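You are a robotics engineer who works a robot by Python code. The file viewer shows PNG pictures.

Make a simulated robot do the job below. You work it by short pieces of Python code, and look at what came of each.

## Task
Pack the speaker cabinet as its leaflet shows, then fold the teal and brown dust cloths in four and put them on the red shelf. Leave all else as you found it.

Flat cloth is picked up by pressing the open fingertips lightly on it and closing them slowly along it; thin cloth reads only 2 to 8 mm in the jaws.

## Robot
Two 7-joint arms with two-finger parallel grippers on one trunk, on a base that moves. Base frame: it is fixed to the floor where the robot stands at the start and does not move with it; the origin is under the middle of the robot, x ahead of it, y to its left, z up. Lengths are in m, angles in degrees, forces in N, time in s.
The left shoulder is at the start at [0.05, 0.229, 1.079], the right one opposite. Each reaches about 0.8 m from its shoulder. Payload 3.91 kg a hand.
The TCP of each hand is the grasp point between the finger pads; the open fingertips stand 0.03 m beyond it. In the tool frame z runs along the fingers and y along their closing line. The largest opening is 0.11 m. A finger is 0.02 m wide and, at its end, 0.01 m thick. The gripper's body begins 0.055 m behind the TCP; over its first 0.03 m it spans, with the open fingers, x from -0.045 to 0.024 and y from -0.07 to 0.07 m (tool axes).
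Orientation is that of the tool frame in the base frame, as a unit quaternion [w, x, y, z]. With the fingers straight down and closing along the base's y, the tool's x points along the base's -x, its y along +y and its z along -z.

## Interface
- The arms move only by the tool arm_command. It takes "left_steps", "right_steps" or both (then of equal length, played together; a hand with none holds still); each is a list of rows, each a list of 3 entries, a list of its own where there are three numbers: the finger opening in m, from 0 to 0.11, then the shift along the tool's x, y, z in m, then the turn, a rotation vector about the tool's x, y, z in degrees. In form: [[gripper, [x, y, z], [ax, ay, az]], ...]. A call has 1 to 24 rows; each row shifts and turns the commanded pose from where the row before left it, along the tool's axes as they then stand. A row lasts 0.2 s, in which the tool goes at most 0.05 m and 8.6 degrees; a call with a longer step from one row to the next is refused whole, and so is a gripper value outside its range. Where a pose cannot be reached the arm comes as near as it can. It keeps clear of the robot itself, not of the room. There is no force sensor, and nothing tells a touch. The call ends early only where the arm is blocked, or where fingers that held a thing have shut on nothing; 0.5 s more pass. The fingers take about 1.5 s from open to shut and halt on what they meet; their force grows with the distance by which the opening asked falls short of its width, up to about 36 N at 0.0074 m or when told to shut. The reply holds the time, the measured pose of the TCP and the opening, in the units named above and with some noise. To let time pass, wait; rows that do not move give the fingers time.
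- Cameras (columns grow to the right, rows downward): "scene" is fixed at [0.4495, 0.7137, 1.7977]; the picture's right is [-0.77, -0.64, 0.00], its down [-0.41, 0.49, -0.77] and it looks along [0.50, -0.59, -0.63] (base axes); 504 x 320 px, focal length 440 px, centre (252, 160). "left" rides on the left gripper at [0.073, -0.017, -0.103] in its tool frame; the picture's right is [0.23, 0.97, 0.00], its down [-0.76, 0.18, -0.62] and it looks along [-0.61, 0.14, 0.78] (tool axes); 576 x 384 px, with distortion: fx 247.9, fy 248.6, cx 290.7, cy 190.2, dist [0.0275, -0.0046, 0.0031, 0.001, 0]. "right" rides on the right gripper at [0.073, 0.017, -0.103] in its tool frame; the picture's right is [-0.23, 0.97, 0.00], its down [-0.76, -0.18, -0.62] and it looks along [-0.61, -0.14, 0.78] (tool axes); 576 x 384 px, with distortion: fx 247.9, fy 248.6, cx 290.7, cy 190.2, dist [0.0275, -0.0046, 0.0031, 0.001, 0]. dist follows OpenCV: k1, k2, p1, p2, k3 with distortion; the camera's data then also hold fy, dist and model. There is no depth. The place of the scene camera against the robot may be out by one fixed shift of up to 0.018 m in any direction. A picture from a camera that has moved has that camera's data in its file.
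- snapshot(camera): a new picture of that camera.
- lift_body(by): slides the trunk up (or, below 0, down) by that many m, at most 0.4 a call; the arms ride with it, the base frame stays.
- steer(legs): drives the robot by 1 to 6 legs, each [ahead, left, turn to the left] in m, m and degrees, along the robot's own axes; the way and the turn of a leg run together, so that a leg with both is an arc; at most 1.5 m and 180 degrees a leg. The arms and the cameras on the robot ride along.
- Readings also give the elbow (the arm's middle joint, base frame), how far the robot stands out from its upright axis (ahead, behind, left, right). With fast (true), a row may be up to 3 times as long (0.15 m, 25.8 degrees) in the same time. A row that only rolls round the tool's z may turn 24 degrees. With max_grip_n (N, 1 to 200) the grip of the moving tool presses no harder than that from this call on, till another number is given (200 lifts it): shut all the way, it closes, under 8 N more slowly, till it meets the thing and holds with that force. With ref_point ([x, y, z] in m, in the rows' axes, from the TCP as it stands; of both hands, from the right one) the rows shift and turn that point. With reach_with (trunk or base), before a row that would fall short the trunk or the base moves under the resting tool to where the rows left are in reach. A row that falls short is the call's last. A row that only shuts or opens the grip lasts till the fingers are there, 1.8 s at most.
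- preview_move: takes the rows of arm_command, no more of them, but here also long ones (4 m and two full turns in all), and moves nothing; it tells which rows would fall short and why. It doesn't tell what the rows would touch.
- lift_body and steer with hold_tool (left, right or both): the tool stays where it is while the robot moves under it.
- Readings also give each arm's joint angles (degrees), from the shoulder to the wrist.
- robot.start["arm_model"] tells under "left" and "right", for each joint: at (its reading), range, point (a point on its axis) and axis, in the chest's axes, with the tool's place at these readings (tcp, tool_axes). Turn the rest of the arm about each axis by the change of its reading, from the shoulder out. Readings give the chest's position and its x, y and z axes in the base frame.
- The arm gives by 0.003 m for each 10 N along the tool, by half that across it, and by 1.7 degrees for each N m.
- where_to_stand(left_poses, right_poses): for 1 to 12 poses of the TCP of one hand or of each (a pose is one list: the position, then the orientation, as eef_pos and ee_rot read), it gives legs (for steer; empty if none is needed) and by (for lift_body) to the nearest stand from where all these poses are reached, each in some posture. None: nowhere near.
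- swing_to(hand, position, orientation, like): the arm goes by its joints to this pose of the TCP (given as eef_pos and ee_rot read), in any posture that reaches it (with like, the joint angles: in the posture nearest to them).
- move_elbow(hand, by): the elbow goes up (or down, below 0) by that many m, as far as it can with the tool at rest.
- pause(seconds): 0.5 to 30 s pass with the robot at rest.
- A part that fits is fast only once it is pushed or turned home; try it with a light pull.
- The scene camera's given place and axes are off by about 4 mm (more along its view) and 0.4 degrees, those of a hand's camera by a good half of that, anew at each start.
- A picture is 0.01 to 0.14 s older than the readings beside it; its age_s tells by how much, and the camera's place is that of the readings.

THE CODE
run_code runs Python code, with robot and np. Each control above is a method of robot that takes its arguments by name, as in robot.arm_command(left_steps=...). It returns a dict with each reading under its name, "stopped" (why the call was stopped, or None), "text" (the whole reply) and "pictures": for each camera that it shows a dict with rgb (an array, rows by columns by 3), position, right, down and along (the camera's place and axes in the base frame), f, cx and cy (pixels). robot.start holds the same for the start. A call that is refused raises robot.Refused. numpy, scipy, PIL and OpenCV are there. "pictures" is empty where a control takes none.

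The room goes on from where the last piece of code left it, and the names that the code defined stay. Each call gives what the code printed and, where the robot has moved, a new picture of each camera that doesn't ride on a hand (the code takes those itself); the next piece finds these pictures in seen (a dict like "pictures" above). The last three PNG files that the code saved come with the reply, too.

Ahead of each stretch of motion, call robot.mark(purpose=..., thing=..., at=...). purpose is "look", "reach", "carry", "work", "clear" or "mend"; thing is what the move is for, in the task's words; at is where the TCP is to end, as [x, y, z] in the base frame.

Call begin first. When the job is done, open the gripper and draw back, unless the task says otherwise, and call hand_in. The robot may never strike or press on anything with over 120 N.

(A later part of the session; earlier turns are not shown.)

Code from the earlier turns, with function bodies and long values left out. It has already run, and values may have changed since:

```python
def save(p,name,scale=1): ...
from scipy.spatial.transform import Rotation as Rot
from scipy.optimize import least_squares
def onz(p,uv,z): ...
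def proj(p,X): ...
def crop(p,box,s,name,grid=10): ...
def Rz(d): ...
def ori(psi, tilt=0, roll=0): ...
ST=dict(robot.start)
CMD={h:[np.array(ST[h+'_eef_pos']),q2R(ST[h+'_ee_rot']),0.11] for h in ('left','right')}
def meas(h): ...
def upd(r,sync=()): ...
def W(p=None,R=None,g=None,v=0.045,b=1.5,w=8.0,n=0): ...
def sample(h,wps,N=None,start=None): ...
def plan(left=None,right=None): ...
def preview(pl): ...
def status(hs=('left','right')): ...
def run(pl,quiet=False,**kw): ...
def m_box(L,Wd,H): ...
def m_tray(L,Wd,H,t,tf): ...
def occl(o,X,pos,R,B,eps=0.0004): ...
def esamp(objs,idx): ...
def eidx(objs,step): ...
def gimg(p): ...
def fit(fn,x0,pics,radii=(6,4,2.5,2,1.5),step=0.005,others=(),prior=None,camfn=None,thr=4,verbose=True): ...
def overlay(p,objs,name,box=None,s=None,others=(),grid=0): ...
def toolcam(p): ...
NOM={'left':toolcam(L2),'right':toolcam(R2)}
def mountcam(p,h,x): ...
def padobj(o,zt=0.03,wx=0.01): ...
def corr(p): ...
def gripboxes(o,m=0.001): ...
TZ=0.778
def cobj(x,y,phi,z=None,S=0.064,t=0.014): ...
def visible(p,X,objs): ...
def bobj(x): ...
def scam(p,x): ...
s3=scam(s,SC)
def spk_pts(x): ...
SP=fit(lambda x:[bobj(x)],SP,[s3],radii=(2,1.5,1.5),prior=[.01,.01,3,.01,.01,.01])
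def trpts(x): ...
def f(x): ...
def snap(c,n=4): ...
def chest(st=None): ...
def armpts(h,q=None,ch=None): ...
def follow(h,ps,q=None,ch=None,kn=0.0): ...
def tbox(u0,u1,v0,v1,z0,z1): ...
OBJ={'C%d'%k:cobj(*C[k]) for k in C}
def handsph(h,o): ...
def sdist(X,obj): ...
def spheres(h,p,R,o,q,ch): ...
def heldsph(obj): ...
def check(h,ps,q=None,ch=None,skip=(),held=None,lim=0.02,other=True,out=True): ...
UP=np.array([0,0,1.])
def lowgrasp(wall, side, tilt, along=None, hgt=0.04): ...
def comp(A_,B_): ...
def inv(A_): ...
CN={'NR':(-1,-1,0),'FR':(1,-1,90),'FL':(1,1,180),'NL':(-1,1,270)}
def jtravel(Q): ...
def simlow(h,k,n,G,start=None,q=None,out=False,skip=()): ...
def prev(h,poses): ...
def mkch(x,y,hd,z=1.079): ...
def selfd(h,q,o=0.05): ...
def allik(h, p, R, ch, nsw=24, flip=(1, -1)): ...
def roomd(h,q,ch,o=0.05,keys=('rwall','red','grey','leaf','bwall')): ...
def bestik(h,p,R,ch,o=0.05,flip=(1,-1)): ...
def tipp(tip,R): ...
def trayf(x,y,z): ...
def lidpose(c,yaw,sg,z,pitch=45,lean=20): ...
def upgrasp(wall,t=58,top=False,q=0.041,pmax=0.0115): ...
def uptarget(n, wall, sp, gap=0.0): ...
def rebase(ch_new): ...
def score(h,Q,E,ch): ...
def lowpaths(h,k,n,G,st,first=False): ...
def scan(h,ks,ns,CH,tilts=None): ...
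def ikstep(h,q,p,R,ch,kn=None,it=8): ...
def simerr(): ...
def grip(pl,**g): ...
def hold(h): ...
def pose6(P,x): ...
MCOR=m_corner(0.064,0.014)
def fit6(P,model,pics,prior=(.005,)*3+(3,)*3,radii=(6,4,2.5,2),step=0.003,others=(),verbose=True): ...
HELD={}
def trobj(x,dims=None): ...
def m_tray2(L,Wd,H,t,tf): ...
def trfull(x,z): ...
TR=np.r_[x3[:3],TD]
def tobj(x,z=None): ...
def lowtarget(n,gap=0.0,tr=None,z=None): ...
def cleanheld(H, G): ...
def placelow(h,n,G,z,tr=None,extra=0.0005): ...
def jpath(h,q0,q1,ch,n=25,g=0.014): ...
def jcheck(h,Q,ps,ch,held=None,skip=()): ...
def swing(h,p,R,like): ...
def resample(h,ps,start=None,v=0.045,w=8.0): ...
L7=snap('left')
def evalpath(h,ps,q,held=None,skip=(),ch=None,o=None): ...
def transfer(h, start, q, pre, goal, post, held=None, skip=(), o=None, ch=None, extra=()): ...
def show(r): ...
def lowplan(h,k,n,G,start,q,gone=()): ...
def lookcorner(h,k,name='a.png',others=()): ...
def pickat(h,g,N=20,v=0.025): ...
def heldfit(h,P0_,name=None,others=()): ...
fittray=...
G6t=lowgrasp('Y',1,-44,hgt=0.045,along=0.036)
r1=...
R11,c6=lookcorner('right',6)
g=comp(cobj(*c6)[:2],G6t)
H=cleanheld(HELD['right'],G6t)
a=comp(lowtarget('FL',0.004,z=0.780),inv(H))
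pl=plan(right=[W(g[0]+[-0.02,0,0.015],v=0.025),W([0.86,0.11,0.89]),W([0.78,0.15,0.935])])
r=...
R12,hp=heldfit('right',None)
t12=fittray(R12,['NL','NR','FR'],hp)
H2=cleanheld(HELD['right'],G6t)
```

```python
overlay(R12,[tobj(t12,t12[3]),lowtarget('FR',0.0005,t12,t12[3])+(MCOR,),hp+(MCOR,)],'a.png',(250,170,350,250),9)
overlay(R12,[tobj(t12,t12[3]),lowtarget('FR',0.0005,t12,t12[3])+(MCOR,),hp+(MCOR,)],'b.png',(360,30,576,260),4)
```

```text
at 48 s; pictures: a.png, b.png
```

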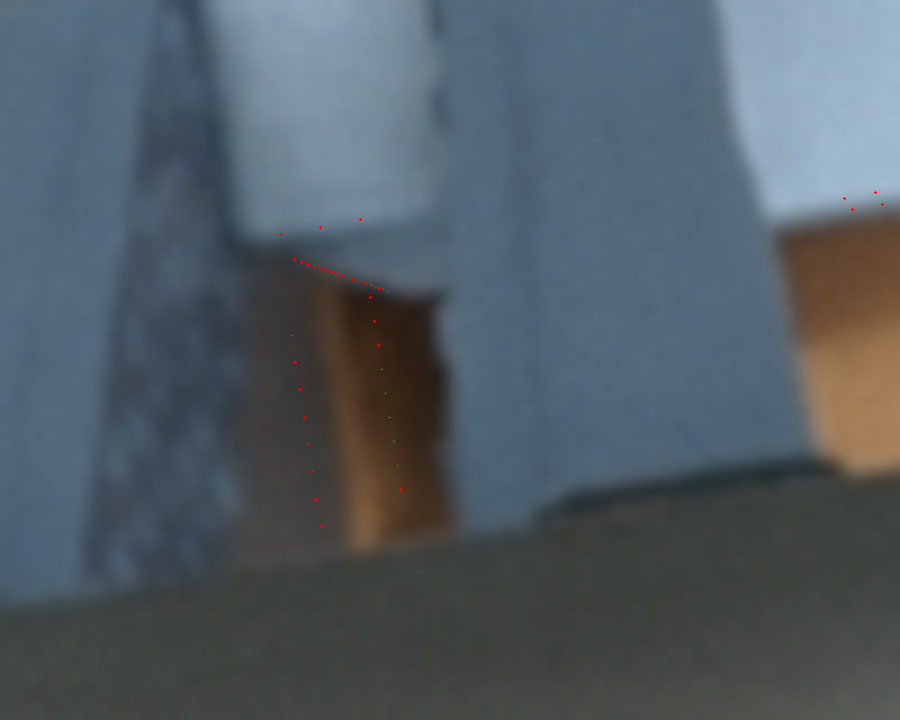

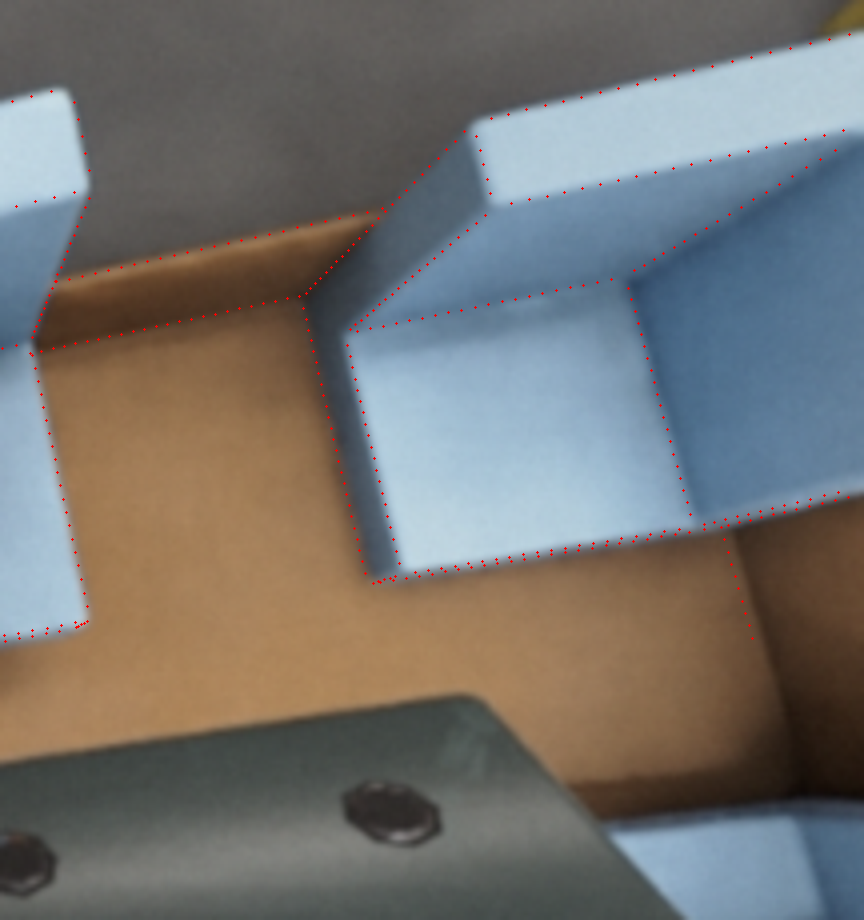

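```python
def fitnest(p,names,t0,hp=None,name='a.png',box=(0,0,576,260)):
    oth=[lowtarget(n,0.0005,t0,t0[3])+(MCOR,) for n in names]+([hp+(MCOR,)] if hp else [])
    t_=fit(lambda x:[tobj(x,x[3])],t0,[p],radii=(4,3,2,1.5),step=0.002,prior=[.01,.01,2,.002],others=oth,thr=2);print('tray',t_.round(4));objs=[tobj(t_,t_[3])];out={}
    for n in names:
        T0=lowtarget(n,0.0,t_,t_[3]);f=lambda x:[comp(T0,(np.r_[x[:2],0],Rz(x[2])))+(MCOR,)]
        X,_=esamp(f([0,0,0]),eidx(f([0,0,0]),0.003))
        if visible(p,X,f([0,0,0])+[o for o,m in zip(oth,names+['h']) if m!=n]+objs[:1]).sum()<25: continue
        x=fit(f,[0.001,0.001,0],[p],radii=(5,3,2,1.5),step=0.003,prior=[.005,.005,3],others=[o for o,m in zip(oth,names+['h']) if m!=n]+objs[:1],thr=2);print(n,'gap mm',(x[:2]*1e3).round(1),'deg',x[2].round(1));objs+=f(x);out[n]=f(x)[0]
    overlay(p,objs,name,box,others=oth[len(names):]);return t_,out
t13,_=fitnest(R12,['FR','NR','NL'],t12+np.r_[Rz(-12.7)@[0,-0.0024,0],0],hp)
```

```text
fit [(89, 0.32)]
tray [  0.6473   0.34   -13.04     0.7776]
  fit [(200, 0.39)]
FR gap mm [2.6 0.1] deg -0.0
at 48 s; pictures: a.png
```

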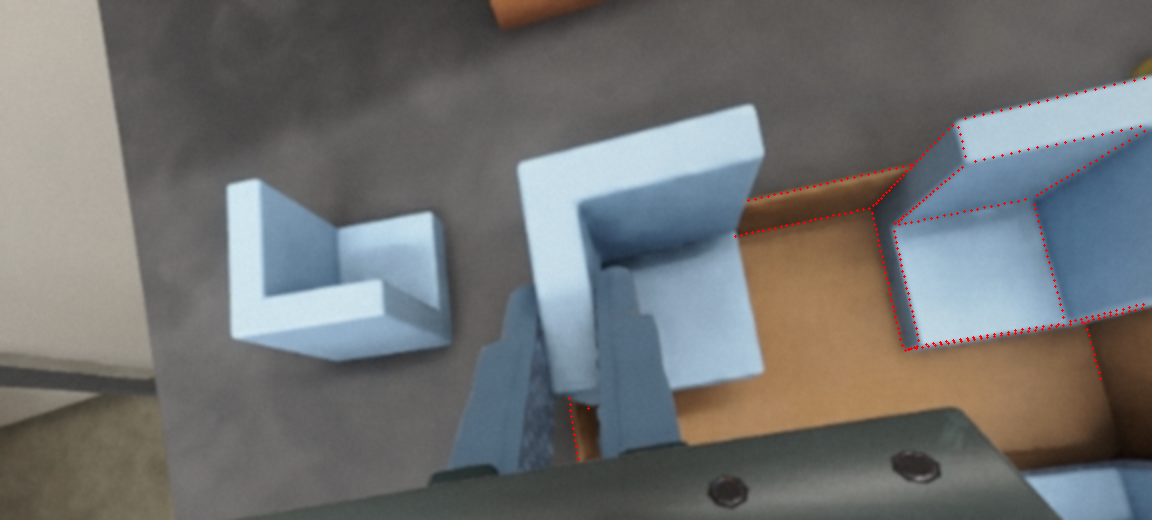

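```python
HELD['right']=H2;TR[:3]=t13[:3]
run(placelow('right','FL',G6t,0.778,tr=t13,extra=0.0012))
R13=snap('right');t14,nest=fitnest(R13,['FL','FR','NR','NL'],t13)
```

```text
right p [0.7026 0.425  0.8486] err mm [-0.3  0.1 -0.2] deg [0. 0. 0.] open 0.036 q [93.6, -12.0, -112.7, 73.5, -116.8, 93.2, 125.6] elb [0.634, 0.1801, 1.0909]
  t 49.4 base [0.2549, 0.1743, 23.4] chest [0.2552, 0.1751, 1.0796] out [0.55, 0.3, 0.59, 0.3]
  fit [(83, 0.26)]
tray [  0.6473   0.3406 -12.9994   0.7798]
  fit [(147, 0.18)]
FL gap mm [0.  0.7] deg -0.3
  fit [(80, 0.54)]
FR gap mm [ 3.4 -2.2] deg 2.0
at 49 s; pictures: scene, a.png
```

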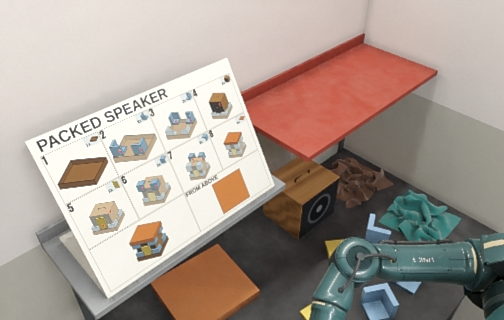

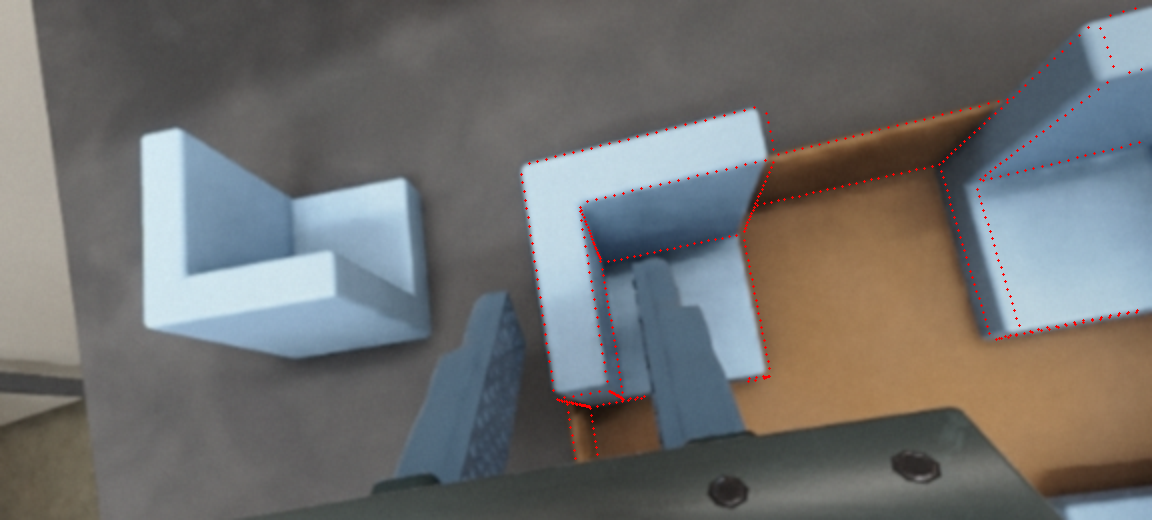

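```python
TR[:3]=t13[:3];OBJ['tray']=tobj(TR)
for n in CN: OBJ[n]=lowtarget(n)+(MCOR,)
campos=trayf(-0.13,0.29,0.285);dirv=trayf(0,0,0)-campos;psi=np.degrees(np.arctan2(dirv[1],dirv[0]))+10;Ro=ori(psi,36);po=campos-Ro@NOM['left']['position'];print(psi,po)
rl=transfer('left',CMD['left'],ST['left_joint angles'],[],W(po,Ro,0.11),[]);print(show(rl))
def fakecam(h,p,R,o):
    q=dict(L7 if h=='left' else R13);q['position']=p+R@NOM[h]['position'];q['right'],q['down'],q['along']=NOM[h]['R']@R.T;q['tool']=(p,R);q['open']=o;return q
spk_over=(np.array([TR[0],TR[1],TZ+0.08]),Rz(TR[2]),m_box(*SP[3:6]))
overlay(fakecam('left',po,Ro,.11),[OBJ[n] for n in CN]+[OBJ['tray'],spk_over],'a.png',(0,0,576,384),2)
Rs=ori(SP[2]+180,-38);hs=np.array([0.948,-0.116,TZ+SP[5]+0.011]);gs=tipp(hs,Rs)
st=CMD['right']
rr_=transfer('right',st,ST['right_joint angles'],[W(st[0]-0.04*st[1][:,2]+0.012*UP,v=0.035)],W(gs[0]+[-0.13,0.015,0.02],Rs,0.1),[W(gs[0]+[-0.05,0.005,0.012],v=0.03)]);print(show(rr_))
check('right',rr_['ps']+sample('right',[W(gs[0])],start=rr_['ps'][-1]));print(preview({'right':rr_['ps']+[(gs[0],gs[1],0.1)]}),preview({'left':rl['ps']}))
```

```text
-68.8944539630495 [0.64501367 0.54640489 1.02257957]
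({'ok': True, 'cost': 568, 'm': 15, 'c': {}, 'tr': 328, 'n': 24}, [127.0, 44.0, -129.0, 86.0, -29.0, 67.0, 109.0])
({'ok': True, 'cost': 677, 'm': 11, 'c': {'red': 0.019, 'spk': 0.019, 'FL': 0.013}, 'tr': 387, 'n': 17}, [129.0, 90.0, -122.0, 110.0, -117.0, 72.0, 52.0])
  right n 19 ikerr 0.0000 margin [39. 11. 22. 13. 42. 16. 44.] qend [ 126.   82. -125.   98. -113.   64.   50.] {('FL', 'finger'): (0.0131, 0), ('red', 'wrist'): (0.0157, 17), ('spk', 'finger'): (0.0066, 18), ('red', 'fore'): (0.0348, 18)}
every row is in reach every row is in reach
at 49 s; pictures: scene, a.png
```

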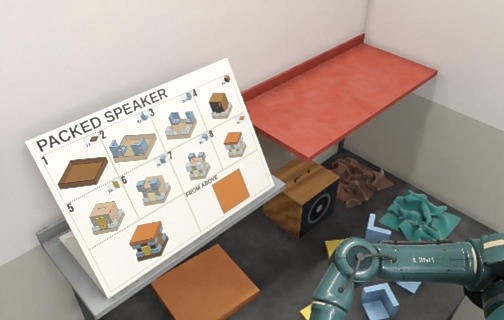

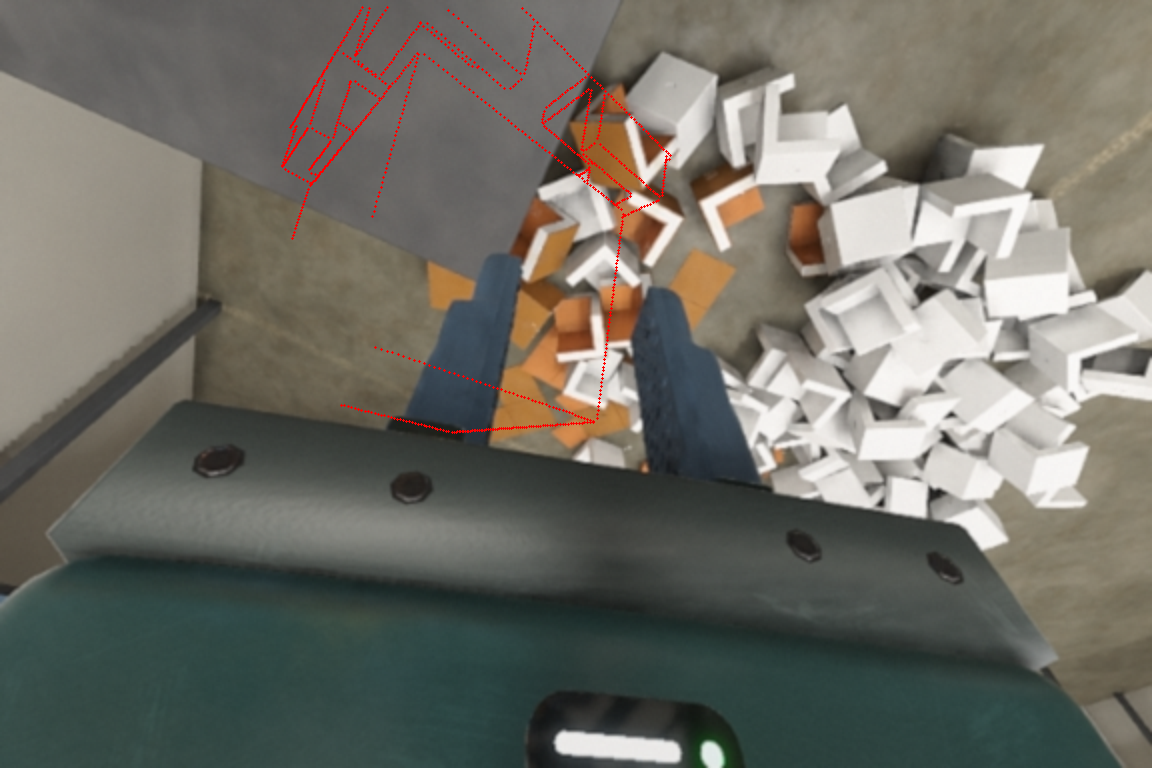

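```python
campos=trayf(-0.21,0.235,0.29);dirv=trayf(0,0,0)-campos;psi=np.degrees(np.arctan2(dirv[1],dirv[0]))-6;Ro=ori(psi+180,-68);po=campos-Ro@NOM['left']['position'];print(psi,po)
rl=transfer('left',CMD['left'],ST['left_joint angles'],[],W(po,Ro,0.11),[]);print(show(rl))
overlay(fakecam('left',po,Ro,.11),[OBJ[n] for n in CN]+[OBJ['tray'],spk_over],'a.png',(0,0,576,384),2)
Rs=ori(SP[2]+180,-42);gs=tipp(hs,Rs)
rr_=transfer('right',st,ST['right_joint angles'],[W(st[0]-0.04*st[1][:,2]+0.012*UP,v=0.035)],W(gs[0]+[-0.13,0.015,0.015],Rs,0.1),[W(gs[0]+[-0.05,0.005,0.01],v=0.03)]);print(show(rr_))
check('right',rr_['ps']+sample('right',[W(gs[0])],start=rr_['ps'][-1]));print(preview({'right':rr_['ps']+[(gs[0],gs[1],0.1)]}),preview({'left':rl['ps']}))
for z in(.245,.17): print(bestik('right',*tipp(trayf(0,0,z),ori(TR[2]+180,-42)),chest()))
```

```text
-67.25547991521935 [0.50641256 0.54690291 0.9617311 ]
({'ok': True, 'cost': 281, 'm': 19, 'c': {}, 'tr': 191, 'n': 9}, [108.0, 82.0, -118.0, 110.0, -21.0, 62.0, -90.0])
({'ok': True, 'cost': 657, 'm': 6, 'c': {'spk': 0.016, 'FL': 0.013}, 'tr': 428, 'n': 17}, [134.0, 92.0, -127.0, 113.0, -122.0, 70.0, 55.0])
  right n 19 ikerr 0.0001 margin [35. 11. 18.  6. 37. 15. 40.] qend [ 129.   84. -129.  101. -119.   61.   54.] {('FL', 'finger'): (0.0129, 0), ('red', 'wrist'): (0.0288, 17), ('spk', 'finger'): (0.006, 18)}
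every row is in reach every row is in reach
(np.float64(20.990277790372563), array([ 133.36531077,   -2.00972221, -108.09454297,  101.26358587,
        -81.44415493,   93.67418468,  129.57406501]))
(np.float64(17.304393061860978), array([ 126.94793098,   -5.69560694, -114.14357125,  104.47085167,
        -87.09332892,   88.35829985,  138.02816774]))
at 49 s; pictures: scene, a.png
```

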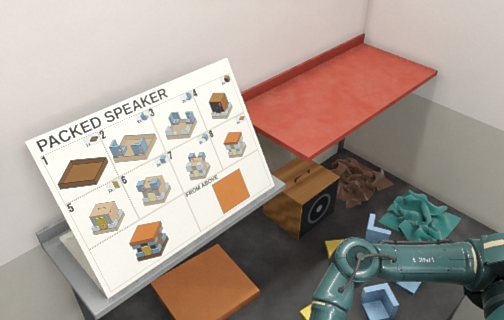

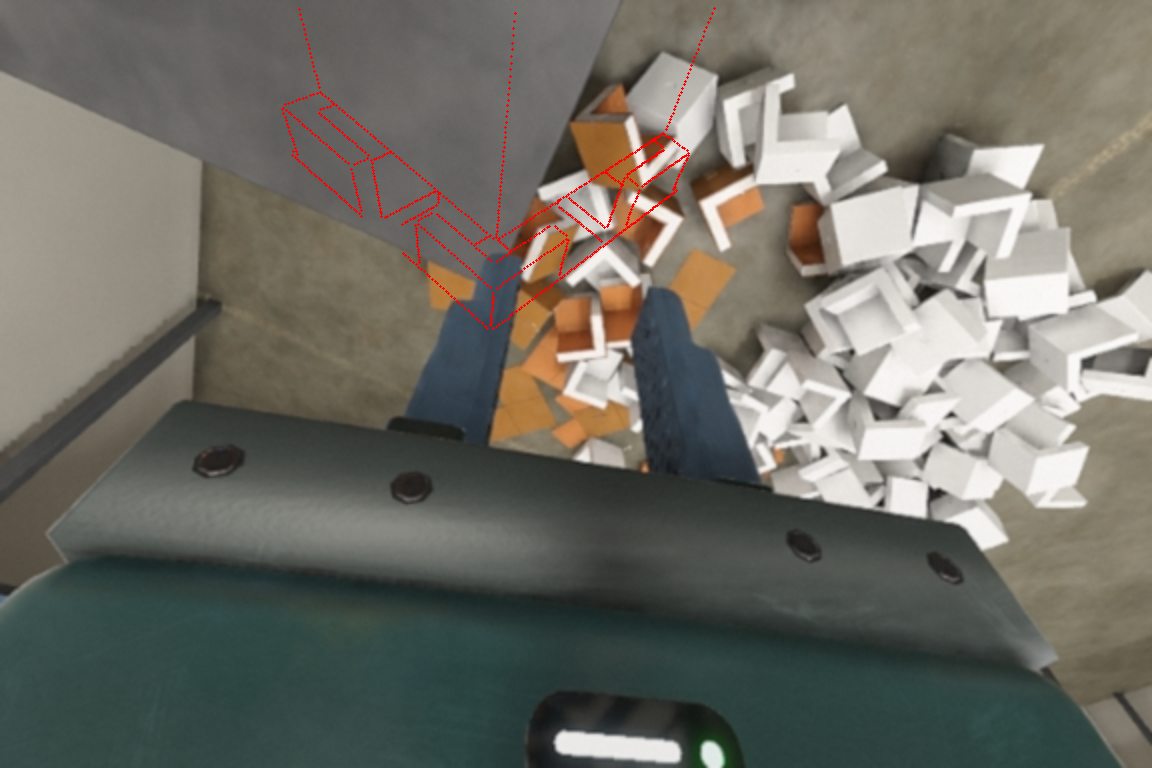

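```python
pl={'right':rr_['ps'],'left':sample('left',rl['wps'],len(rr_['ps']))};print(preview(pl))
robot.mark(purpose='reach',thing='speaker cabinet',at=gs[0].round(3).tolist())
run(pl)
R14=snap('right');L8=snap('left')
save(R14,'b.png',2)
t15,nest=fitnest(L8,['NL','NR','FL','FR'],np.r_[TR[:3],0.775],box=(100,0,400,200))
```

```text
every row is in reach
  right p [ 0.8783 -0.109   0.9672] err mm [0.3 0.1 0.3] deg [ 0.1 -0.   0.1] open 0.0998 q [127.9, 91.7, -121.9, 113.1, -122.0, 69.7, 55.0] elb [0.527, -0.295, 1.0771]
  left p [0.5064 0.5477 0.9613] err mm [-0.   0.8 -0.4] deg [ 0.   0.1 -0.3] open 0.1099 q [103.9, 82.3, -114.0, 109.5, -21.3, 62.2, -90.2] elb [0.143, 0.7079, 1.0871]
  t 53.3 base [0.2549, 0.1743, 23.4] chest [0.2552, 0.1749, 1.0804] out [0.51, 0.3, 0.6, 0.6]
  fit [(169, 0.21)]
tray [  0.6506   0.3318 -12.5      0.7696]
  fit [(132, 0.34)]
NL gap mm [-2.6 -0.4] deg -0.7
  fit [(198, 0.32)]
NR gap mm [-0.8  0.4] deg -0.1
  fit [(212, 0.35)]
FL gap mm [ 1.6 -2.7] deg -0.5
  fit [(281, 0.42)]
FR gap mm [3.2 1.4] deg -0.4
at 53 s; pictures: scene, b.png, a.png
```

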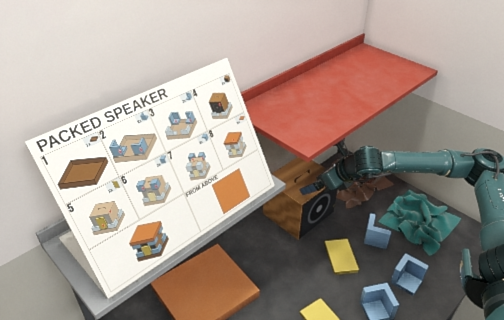

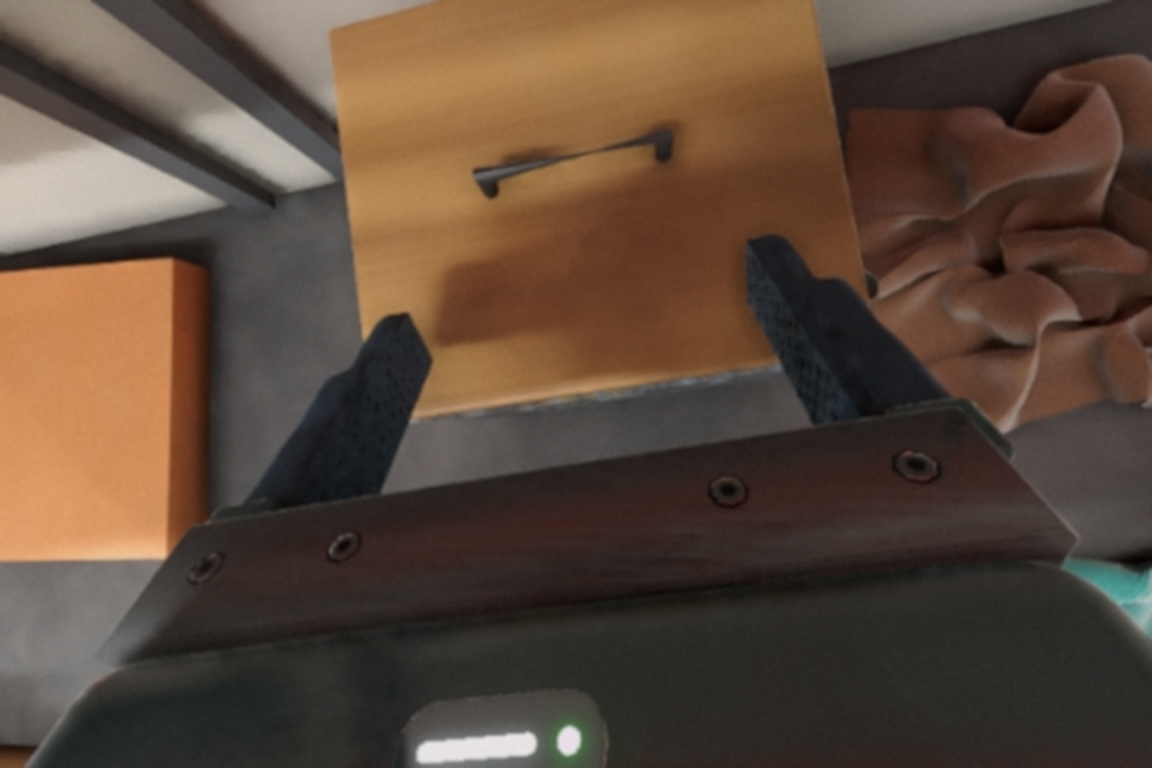

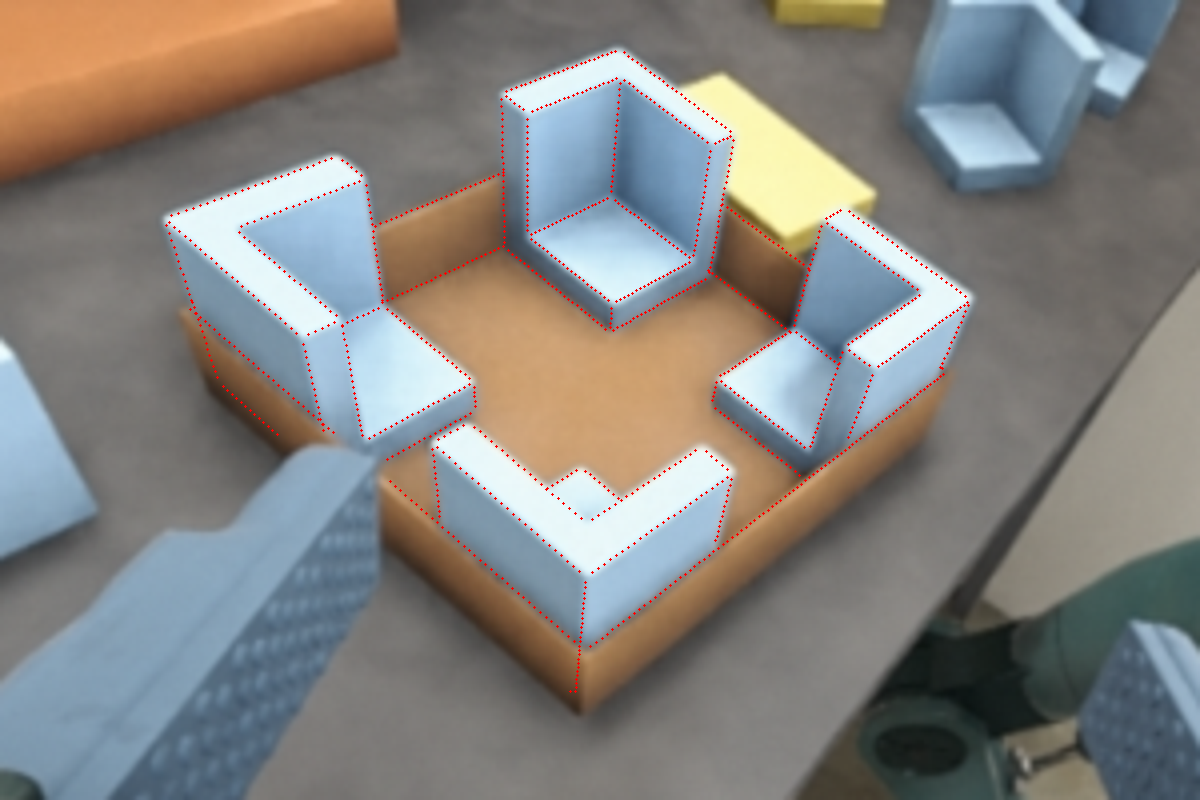

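```python
def m_top(L,Wd,H):
    B,E=m_box(L,Wd,H);return B,E[[i for i,(a,b) in enumerate(E) if a[2]>H-1e-6 and b[2]>H-1e-6]]
sp=fit(lambda x:[(np.array([x[0],x[1],x[3]]),Rz(x[2]),m_top(x[4],x[5],0.146))],[SP[0],SP[1],SP[2],TZ,0.149,0.168],[R14],radii=(10,8,5,3,2),step=0.003,prior=[.01,.01,3,.003,.004,.001]);print(sp.round(4))
ztop=sp[3]+0.146
overlay(R14,[(np.array([sp[0],sp[1],sp[3]]),Rz(sp[2]),m_top(sp[4],sp[5],0.146))],'a.png')
crop(R14,(225,50,350,110),10,'b.png',5)
spx=fit(lambda x:[(np.array([x[0],x[1],x[3]]),Rz(x[2]),m_box(x[4],x[5],x[6]))],[SP[0],SP[1],SP[2],TZ,0.149,0.168,0.146],[s3],radii=(2,1.5),step=0.003,prior=[.01,.01,3,.0005,.004,.004,.004]);print(spx.round(4))
```

```text
fit [(118, 0.17)]
[ 0.9468 -0.1193 -6.8321  0.7806  0.1478  0.1684]
  fit [(411, 0.2)]
[ 0.9482 -0.115  -5.5139  0.778   0.1496  0.1687  0.1457]
at 53 s; pictures: a.png, b.png
```

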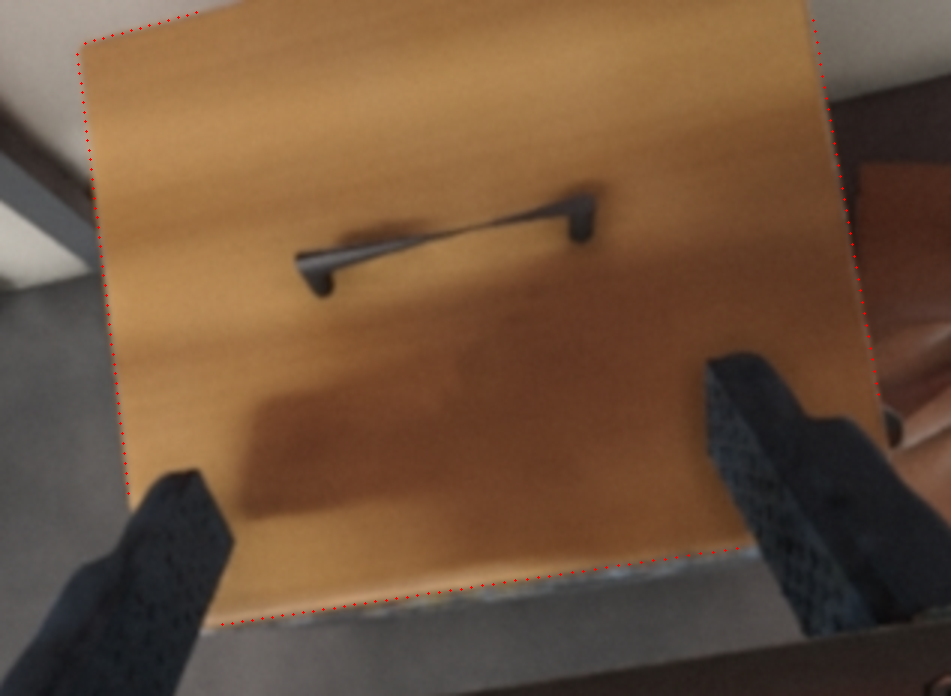

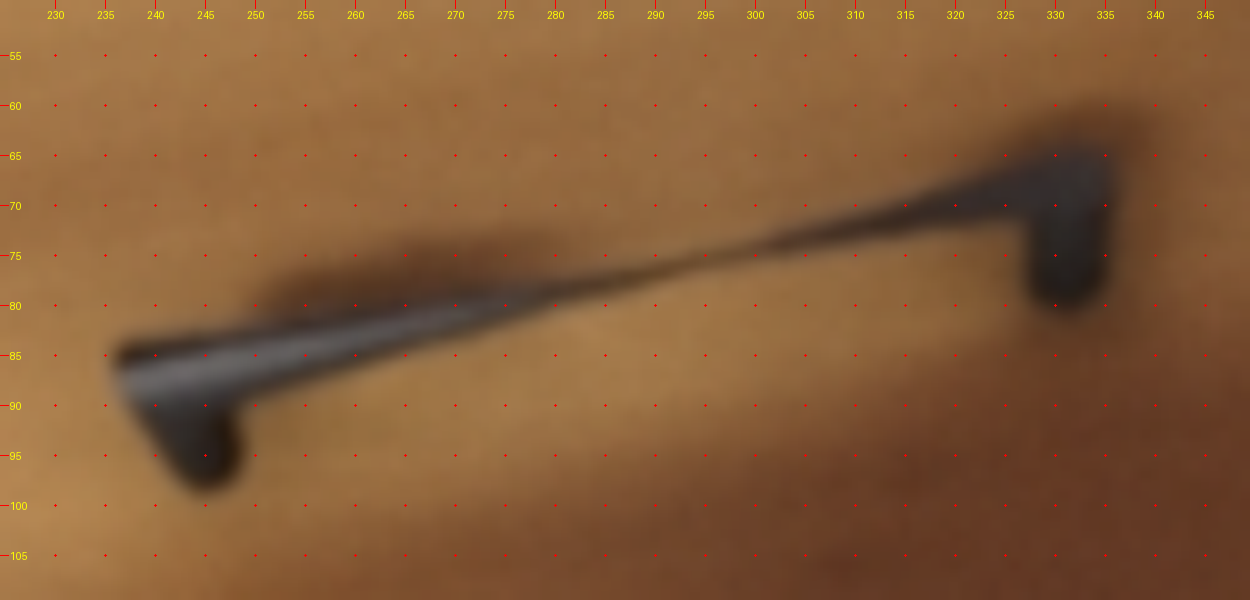

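```python
SPf=(np.array([sp[0],sp[1],ztop]),Rz(sp[2]))
for b_,t_ in(((245,95),(240,86)),((331,77),(332,67.5))):
    X=onz(R14,b_,ztop);hh=least_squares(lambda h:proj(R14,X+h[0]*UP)-t_,[0.01]).x
    print((SPf[1].T@(X-SPf[0])).round(4),hh.round(4))
print('post dia',8*np.linalg.norm(X-R14['position'])/248)
```

```text
[0.0008 0.0299 0.    ] [0.0122]
[ 0.0004 -0.0302  0.    ] [0.0118]
post dia 0.005924344819655562
at 53 s; pictures: none, as the robot has not moved
```

```python
Rs=ori(sp[2]+180+0.3,-42);gs=tipp(SPf[0]+SPf[1]@[0.0065,0,0.0098],Rs)
pl=plan(right=[W(gs[0],gs[1],v=0.02)]);check('right',pl['right'])
run(grip(pl,right=0.05),max_grip_n=200)
R15=snap('right');save(R15,'a.png',2)
```

```text
right n 3 ikerr 0.0000 margin [ 43.  58.  22.  35.  43.  48. 117.] qend [ 125.   83. -125.  100. -119.   61.   54.] {('red', 'wrist'): (0.0269, 1), ('spk', 'finger'): (0.0078, 2)}
  right p [ 0.9335 -0.1188  0.9585] err mm [ 0.1 -1.  -0.2] deg [ 0.1  0.2 -0.1] open 0.0658 q [123.2, 83.2, -122.8, 99.4, -118.7, 61.6, 53.7] elb [0.5611, -0.2759, 1.1011]
  t 55.2 base [0.2549, 0.1743, 23.4] chest [0.2552, 0.1747, 1.0804] out [0.55, 0.3, 0.6, 0.59]
at 55 s; pictures: scene, a.png
```

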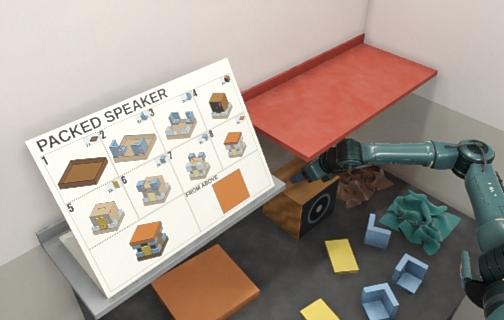

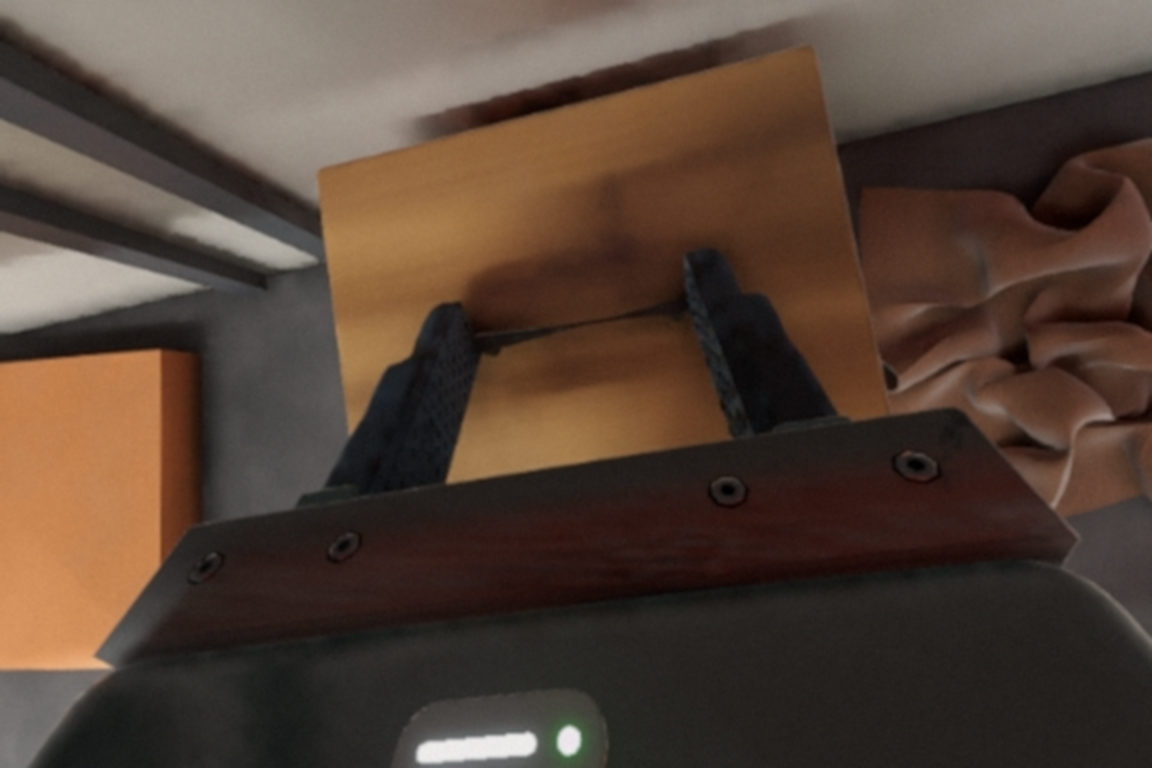

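```python
MSP=m_box(0.148,0.168,0.146);MSPT=m_top(0.148,0.168,0.146)
SP0=(np.array([sp[0],sp[1],sp[3]]),Rz(sp[2]))
P=fit6(SP0,MSPT,[R15],prior=(.003,)*3+(.3,.3,1));HS=comp(inv(R15['tool']),P);OBJ.pop('spk')
robot.mark(purpose='carry',thing='speaker cabinet',at=tipp(trayf(0,0,0.173),ori(TR[2]+180,-42))[0].round(3).tolist())
p0=CMD['right'][0];CMD['right'][2]=0.0
pl=plan(right=[W(p0+[-0.002,0,0.012],v=0.008),W(p0+[-0.035,0.008,0.024],v=0.015)]);check('right',[(p,R,0.066) for p,R,g in pl['right']],held=HS+(MSP,))
run(pl)
R16=snap('right');P=fit6(comp(R16['tool'],HS),MSPT,[R16],prior=(.003,)*3+(3,3,1));overlay(R16,[P+(MSPT,)],'a.png',(0,0,576,280),2)
sc=snap('scene');overlay(sc,[P+(MSP,)],'b.png')
```

```text
fit [(120, 0.15)]
   d [0.  0.6 0.2] [ 0.1  0.1 -0.1]
  right n 4 ikerr 0.0001 margin [ 43.  59.  25.  36.  44.  45. 117.] qend [ 127.   88. -120.  108. -120.   70.   55.] {('table', 'held'): (0.0103, 0), ('bwall', 'held'): (0.0307, 0), ('red', 'wrist'): (0.0111, 3), ('red', 'fore'): (0.0358, 1), ('red', 'cam'): (0.0346, 3)}
  right p [ 0.8987 -0.1103  0.9823] err mm [ 0.3 -0.5 -0.4] deg [0.2 0.3 0.1] open 0.0658 q [126.3, 87.7, -119.1, 107.9, -119.2, 70.0, 54.2] elb [0.5429, -0.2871, 1.09]
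  t 56.5 base [0.2549, 0.1743, 23.4] chest [0.2561, 0.1745, 1.0804] out [0.52, 0.3, 0.6, 0.6]
  fit [(122, 0.15)]
   d [0.2 0.4 0. ] [0.3 0.  0.2]
at 56 s; pictures: scene, a.png, b.png
```

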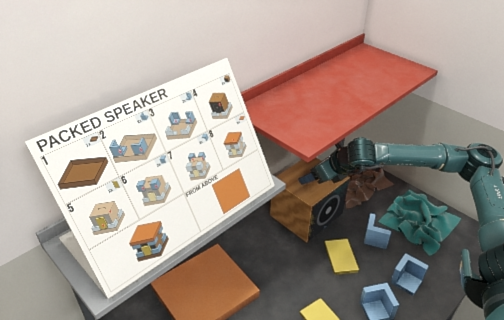

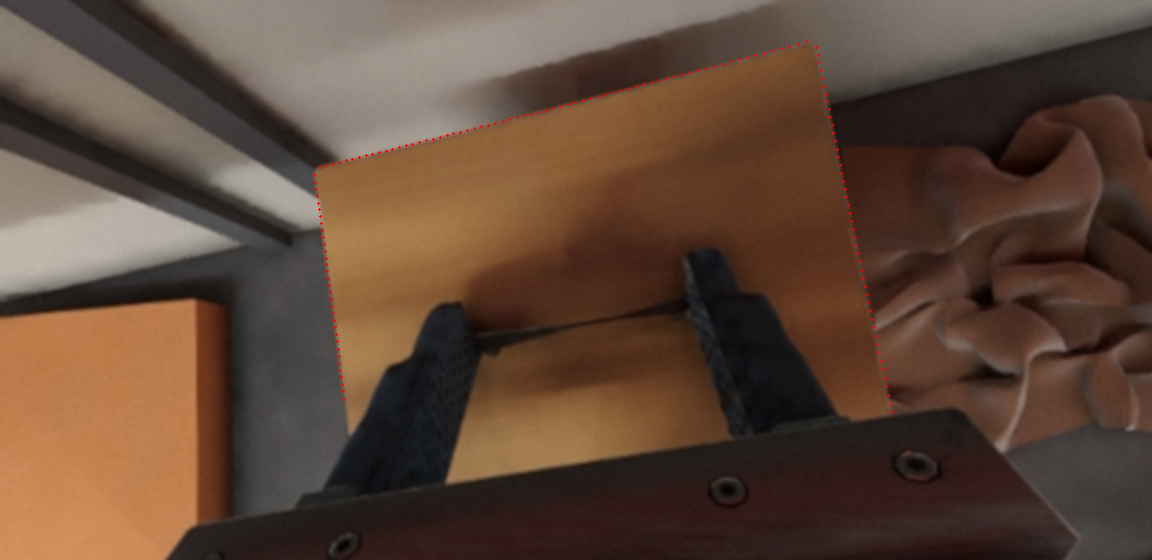

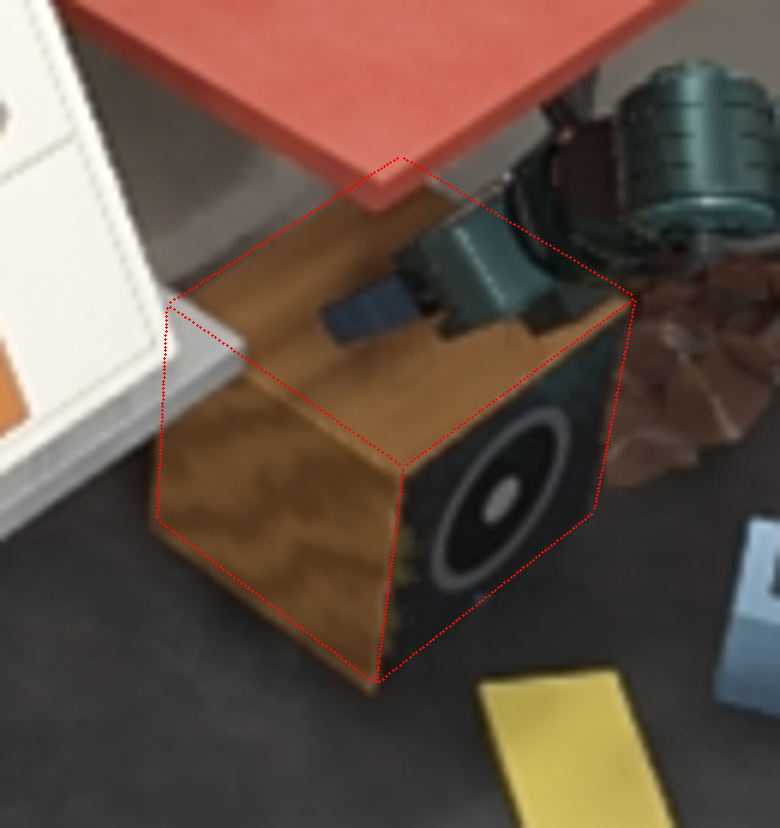

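```python
HS=comp(inv(R16['tool']),P)
def spktarget(x,y,yaw,zb): return comp((np.array([x,y,zb]),Rz(yaw)),inv(HS))
HS=(HS[0],inv((np.zeros(3),Rs))[1]@Rz(sp[2]+0.1))
a=spktarget(TR[0],TR[1],TR[2],TZ+0.086);print(a[0])
wps=[W([0.79,-0.035,0.985],v=0.03,b=2),W([0.735,0.07,1.05],v=0.032,b=2),W(a[0]+[0.01,-0.05,0.006],a[1],v=0.032,b=2),W(a[0],v=0.018)]
pl=plan(right=wps);check('right',[(p,R,0.066) for p,R,g in pl['right']],held=HS+(MSP,));print(preview(pl))
```

```text
[0.63391847 0.34217823 1.04180769]
  right n 19 ikerr 0.0000 margin [38. 22. 28.  7. 41. 17. 42.] qend [ 131.   -1. -107.  102.  -84.   95.  130.] {('red', 'cam'): (0.0301, 3), ('red', 'wrist'): (0.0264, 0), ('padA', 'held'): (0.0161, 1), ('NL', 'held'): (0.0194, 18), ('NR', 'held'): (0.0194, 18), ('FR', 'held'): (0.0194, 18), ('FL', 'held'): (0.0194, 18)}
every row is in reach
at 56 s; pictures: scene
```

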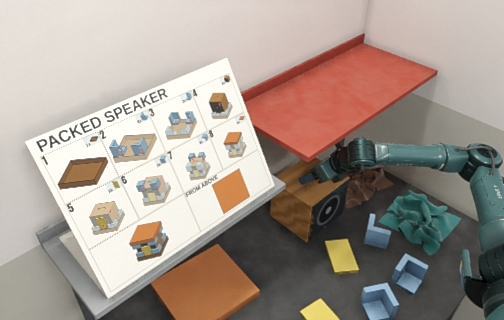

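```python
run(pl)
L9=snap('left');R17=snap('right')
P=fit6(comp(R17['tool'],HS),MSPT,[R17],prior=(.003,)*3+(3,3,1))
overlay(L9,[P+(MSP,)]+list(nest.values()),'a.png',(100,0,400,200));save(R17,'b.png',2)
```

```text
right p [0.6339 0.3417 1.0407] err mm [-0.  -0.5 -1.1] deg [-0.   0.3  0.5] open 0.0658 q [128.7, 0.2, -105.1, 102.0, -85.8, 97.3, 129.4] elb [0.6098, 0.0991, 1.2702]
  t 60.8 base [0.2549, 0.1743, 23.4] chest [0.2556, 0.1749, 1.0797] out [0.46, 0.3, 0.6, 0.3]
  fit [(101, 0.22)]
   d [-1.3 -5.6 -3.9] [-2.7  1.4  0. ]
at 61 s; pictures: scene, a.png, b.png
```

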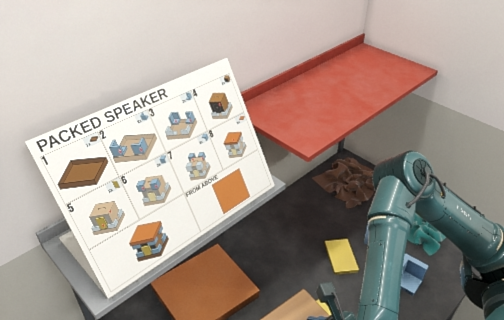

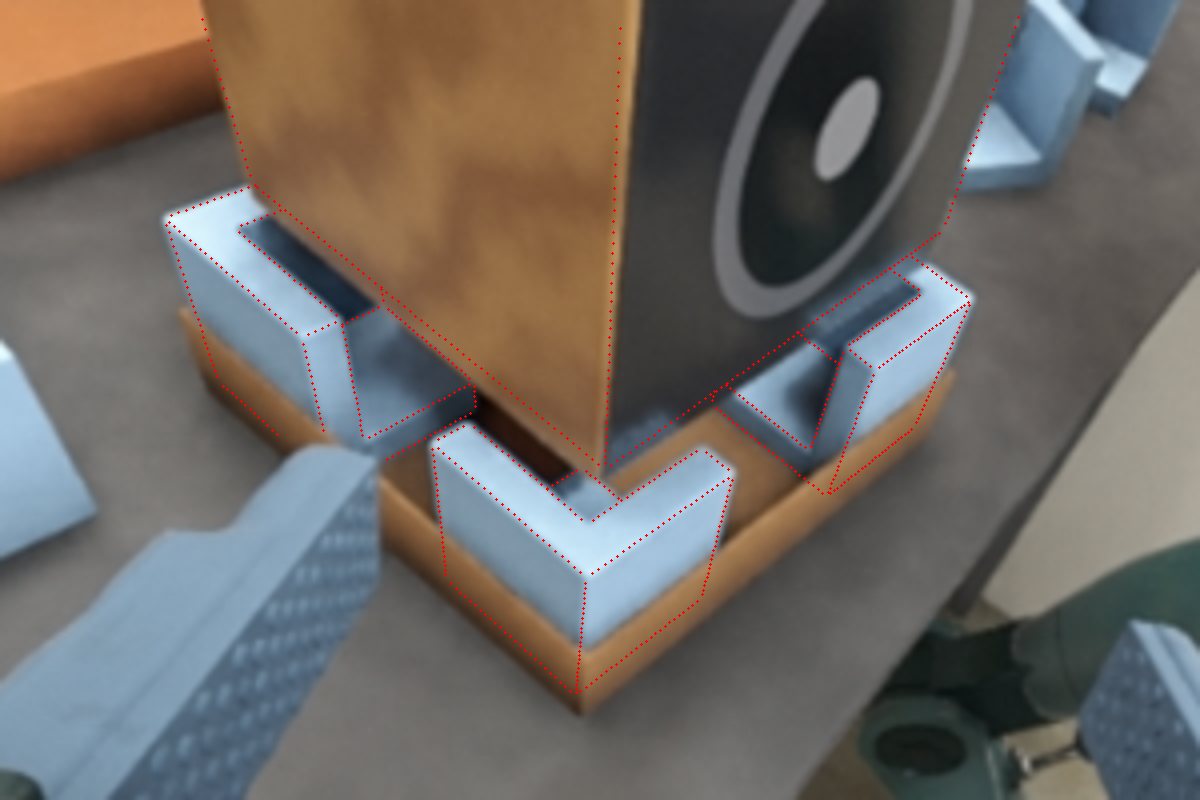

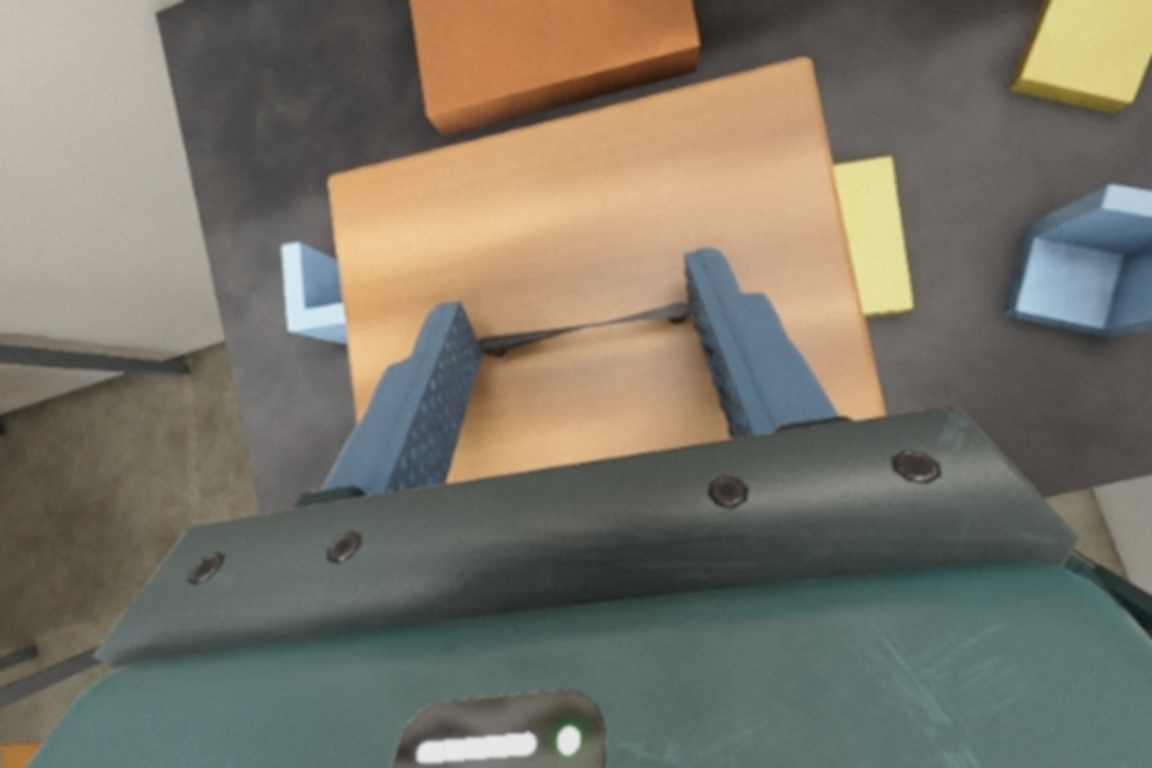

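```python
def nestobjs(x):
    return [comp(lowtarget(n,0,x[:3],x[3]),(np.r_[x[4+3*i:6+3*i],0],Rz(x[6+3*i])))+(MCOR,) for i,n in enumerate(CN)]
xn=np.r_[0.6495,0.335,-12.8,0.773,[0.0008,0.0008,0]*4]
xn=fit(lambda x:nestobjs(x),xn,[L8],radii=(4,3,2,1.5),step=0.003,prior=[.02,.02,3,.01]+[.0015,.0015,1.5]*4,others=[tobj(xn,xn[3])]);print(xn[:4].round(4),(xn[4:].reshape(4,3)*[1e3,1e3,1]).round(1))
NO=nestobjs(xn);Tn=(np.r_[xn[:2],xn[3]],Rz(xn[2]))
def innerbox(NO,Tn):
    lim={'x+':9,'x-':-9,'y+':9,'y-':-9}
    for o in NO:
        Pt=np.array([[.014,.014,.064],[.014,.064,.064],[.064,.014,.064]])@o[1].T+o[0];Pt=(Pt-Tn[0])@Tn[1]
        for j in(1,2):
            k=0 if abs(Pt[j,0]-Pt[0,0])<0.02 else 1;v=Pt[[0,j],k];key='xy'[k]+('+' if v[0]>0 else '-');lim[key]=min(lim[key],v.min()) if v[0]>0 else max(lim[key],v.max())
    return lim
lim=innerbox(NO,Tn);print({k:round(v,4) for k,v in lim.items()})
P0s=(np.array([0.648,0.336,0.856]),Rz(-13))
PL=fit6(P0s,MSP,[L9],prior=(.01,)*3+(3,3,3),radii=(8,5,3,2,1.5));rel=comp(inv(Tn),PL);print('speaker in nest frame',rel[0].round(4),np.degrees(Rot.from_matrix(rel[1]).as_rotvec()).round(2))
overlay(L9,[PL+(MSP,)]+NO,'a.png',(100,0,400,200))
PR=fit6((comp(R17['tool'],HS)[0],PL[1]),MSPT,[R17],prior=(.005,)*3+(.2,.2,1),radii=(8,5,3,2));print('right cam',PR[0].round(4),'left cam',PL[0].round(4),'tray by right',t13.round(4))
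```

```text
fit [(793, 0.26)]
[  0.648    0.3379 -12.3669   0.7732] [[ 0.7 -0.6 -0.4]
 [ 1.6  1.1 -0.3]
 [ 1.3  0.6 -0.5]
 [ 0.5  1.7 -0.7]]
{'x+': np.float64(0.0762), 'x-': np.float64(-0.0765), 'y+': np.float64(0.0868), 'y-': np.float64(-0.086)}
  fit [(187, 0.29)]
   d [-0.8 -0.4 -6.7] [0.2 0.3 0.6]
speaker in nest frame [-0.0003 -0.0024  0.0762] [ 0.14  0.32 -0.  ]
  fit [(120, 0.13)]
   d [-0.7  0.1 -5.6] [ 0.1  0.1 -0.2]
right cam [0.6465 0.3401 0.8574] left cam [0.6472 0.3356 0.8493] tray by right [  0.6473   0.34   -13.04     0.7776]
at 61 s; pictures: a.png
```

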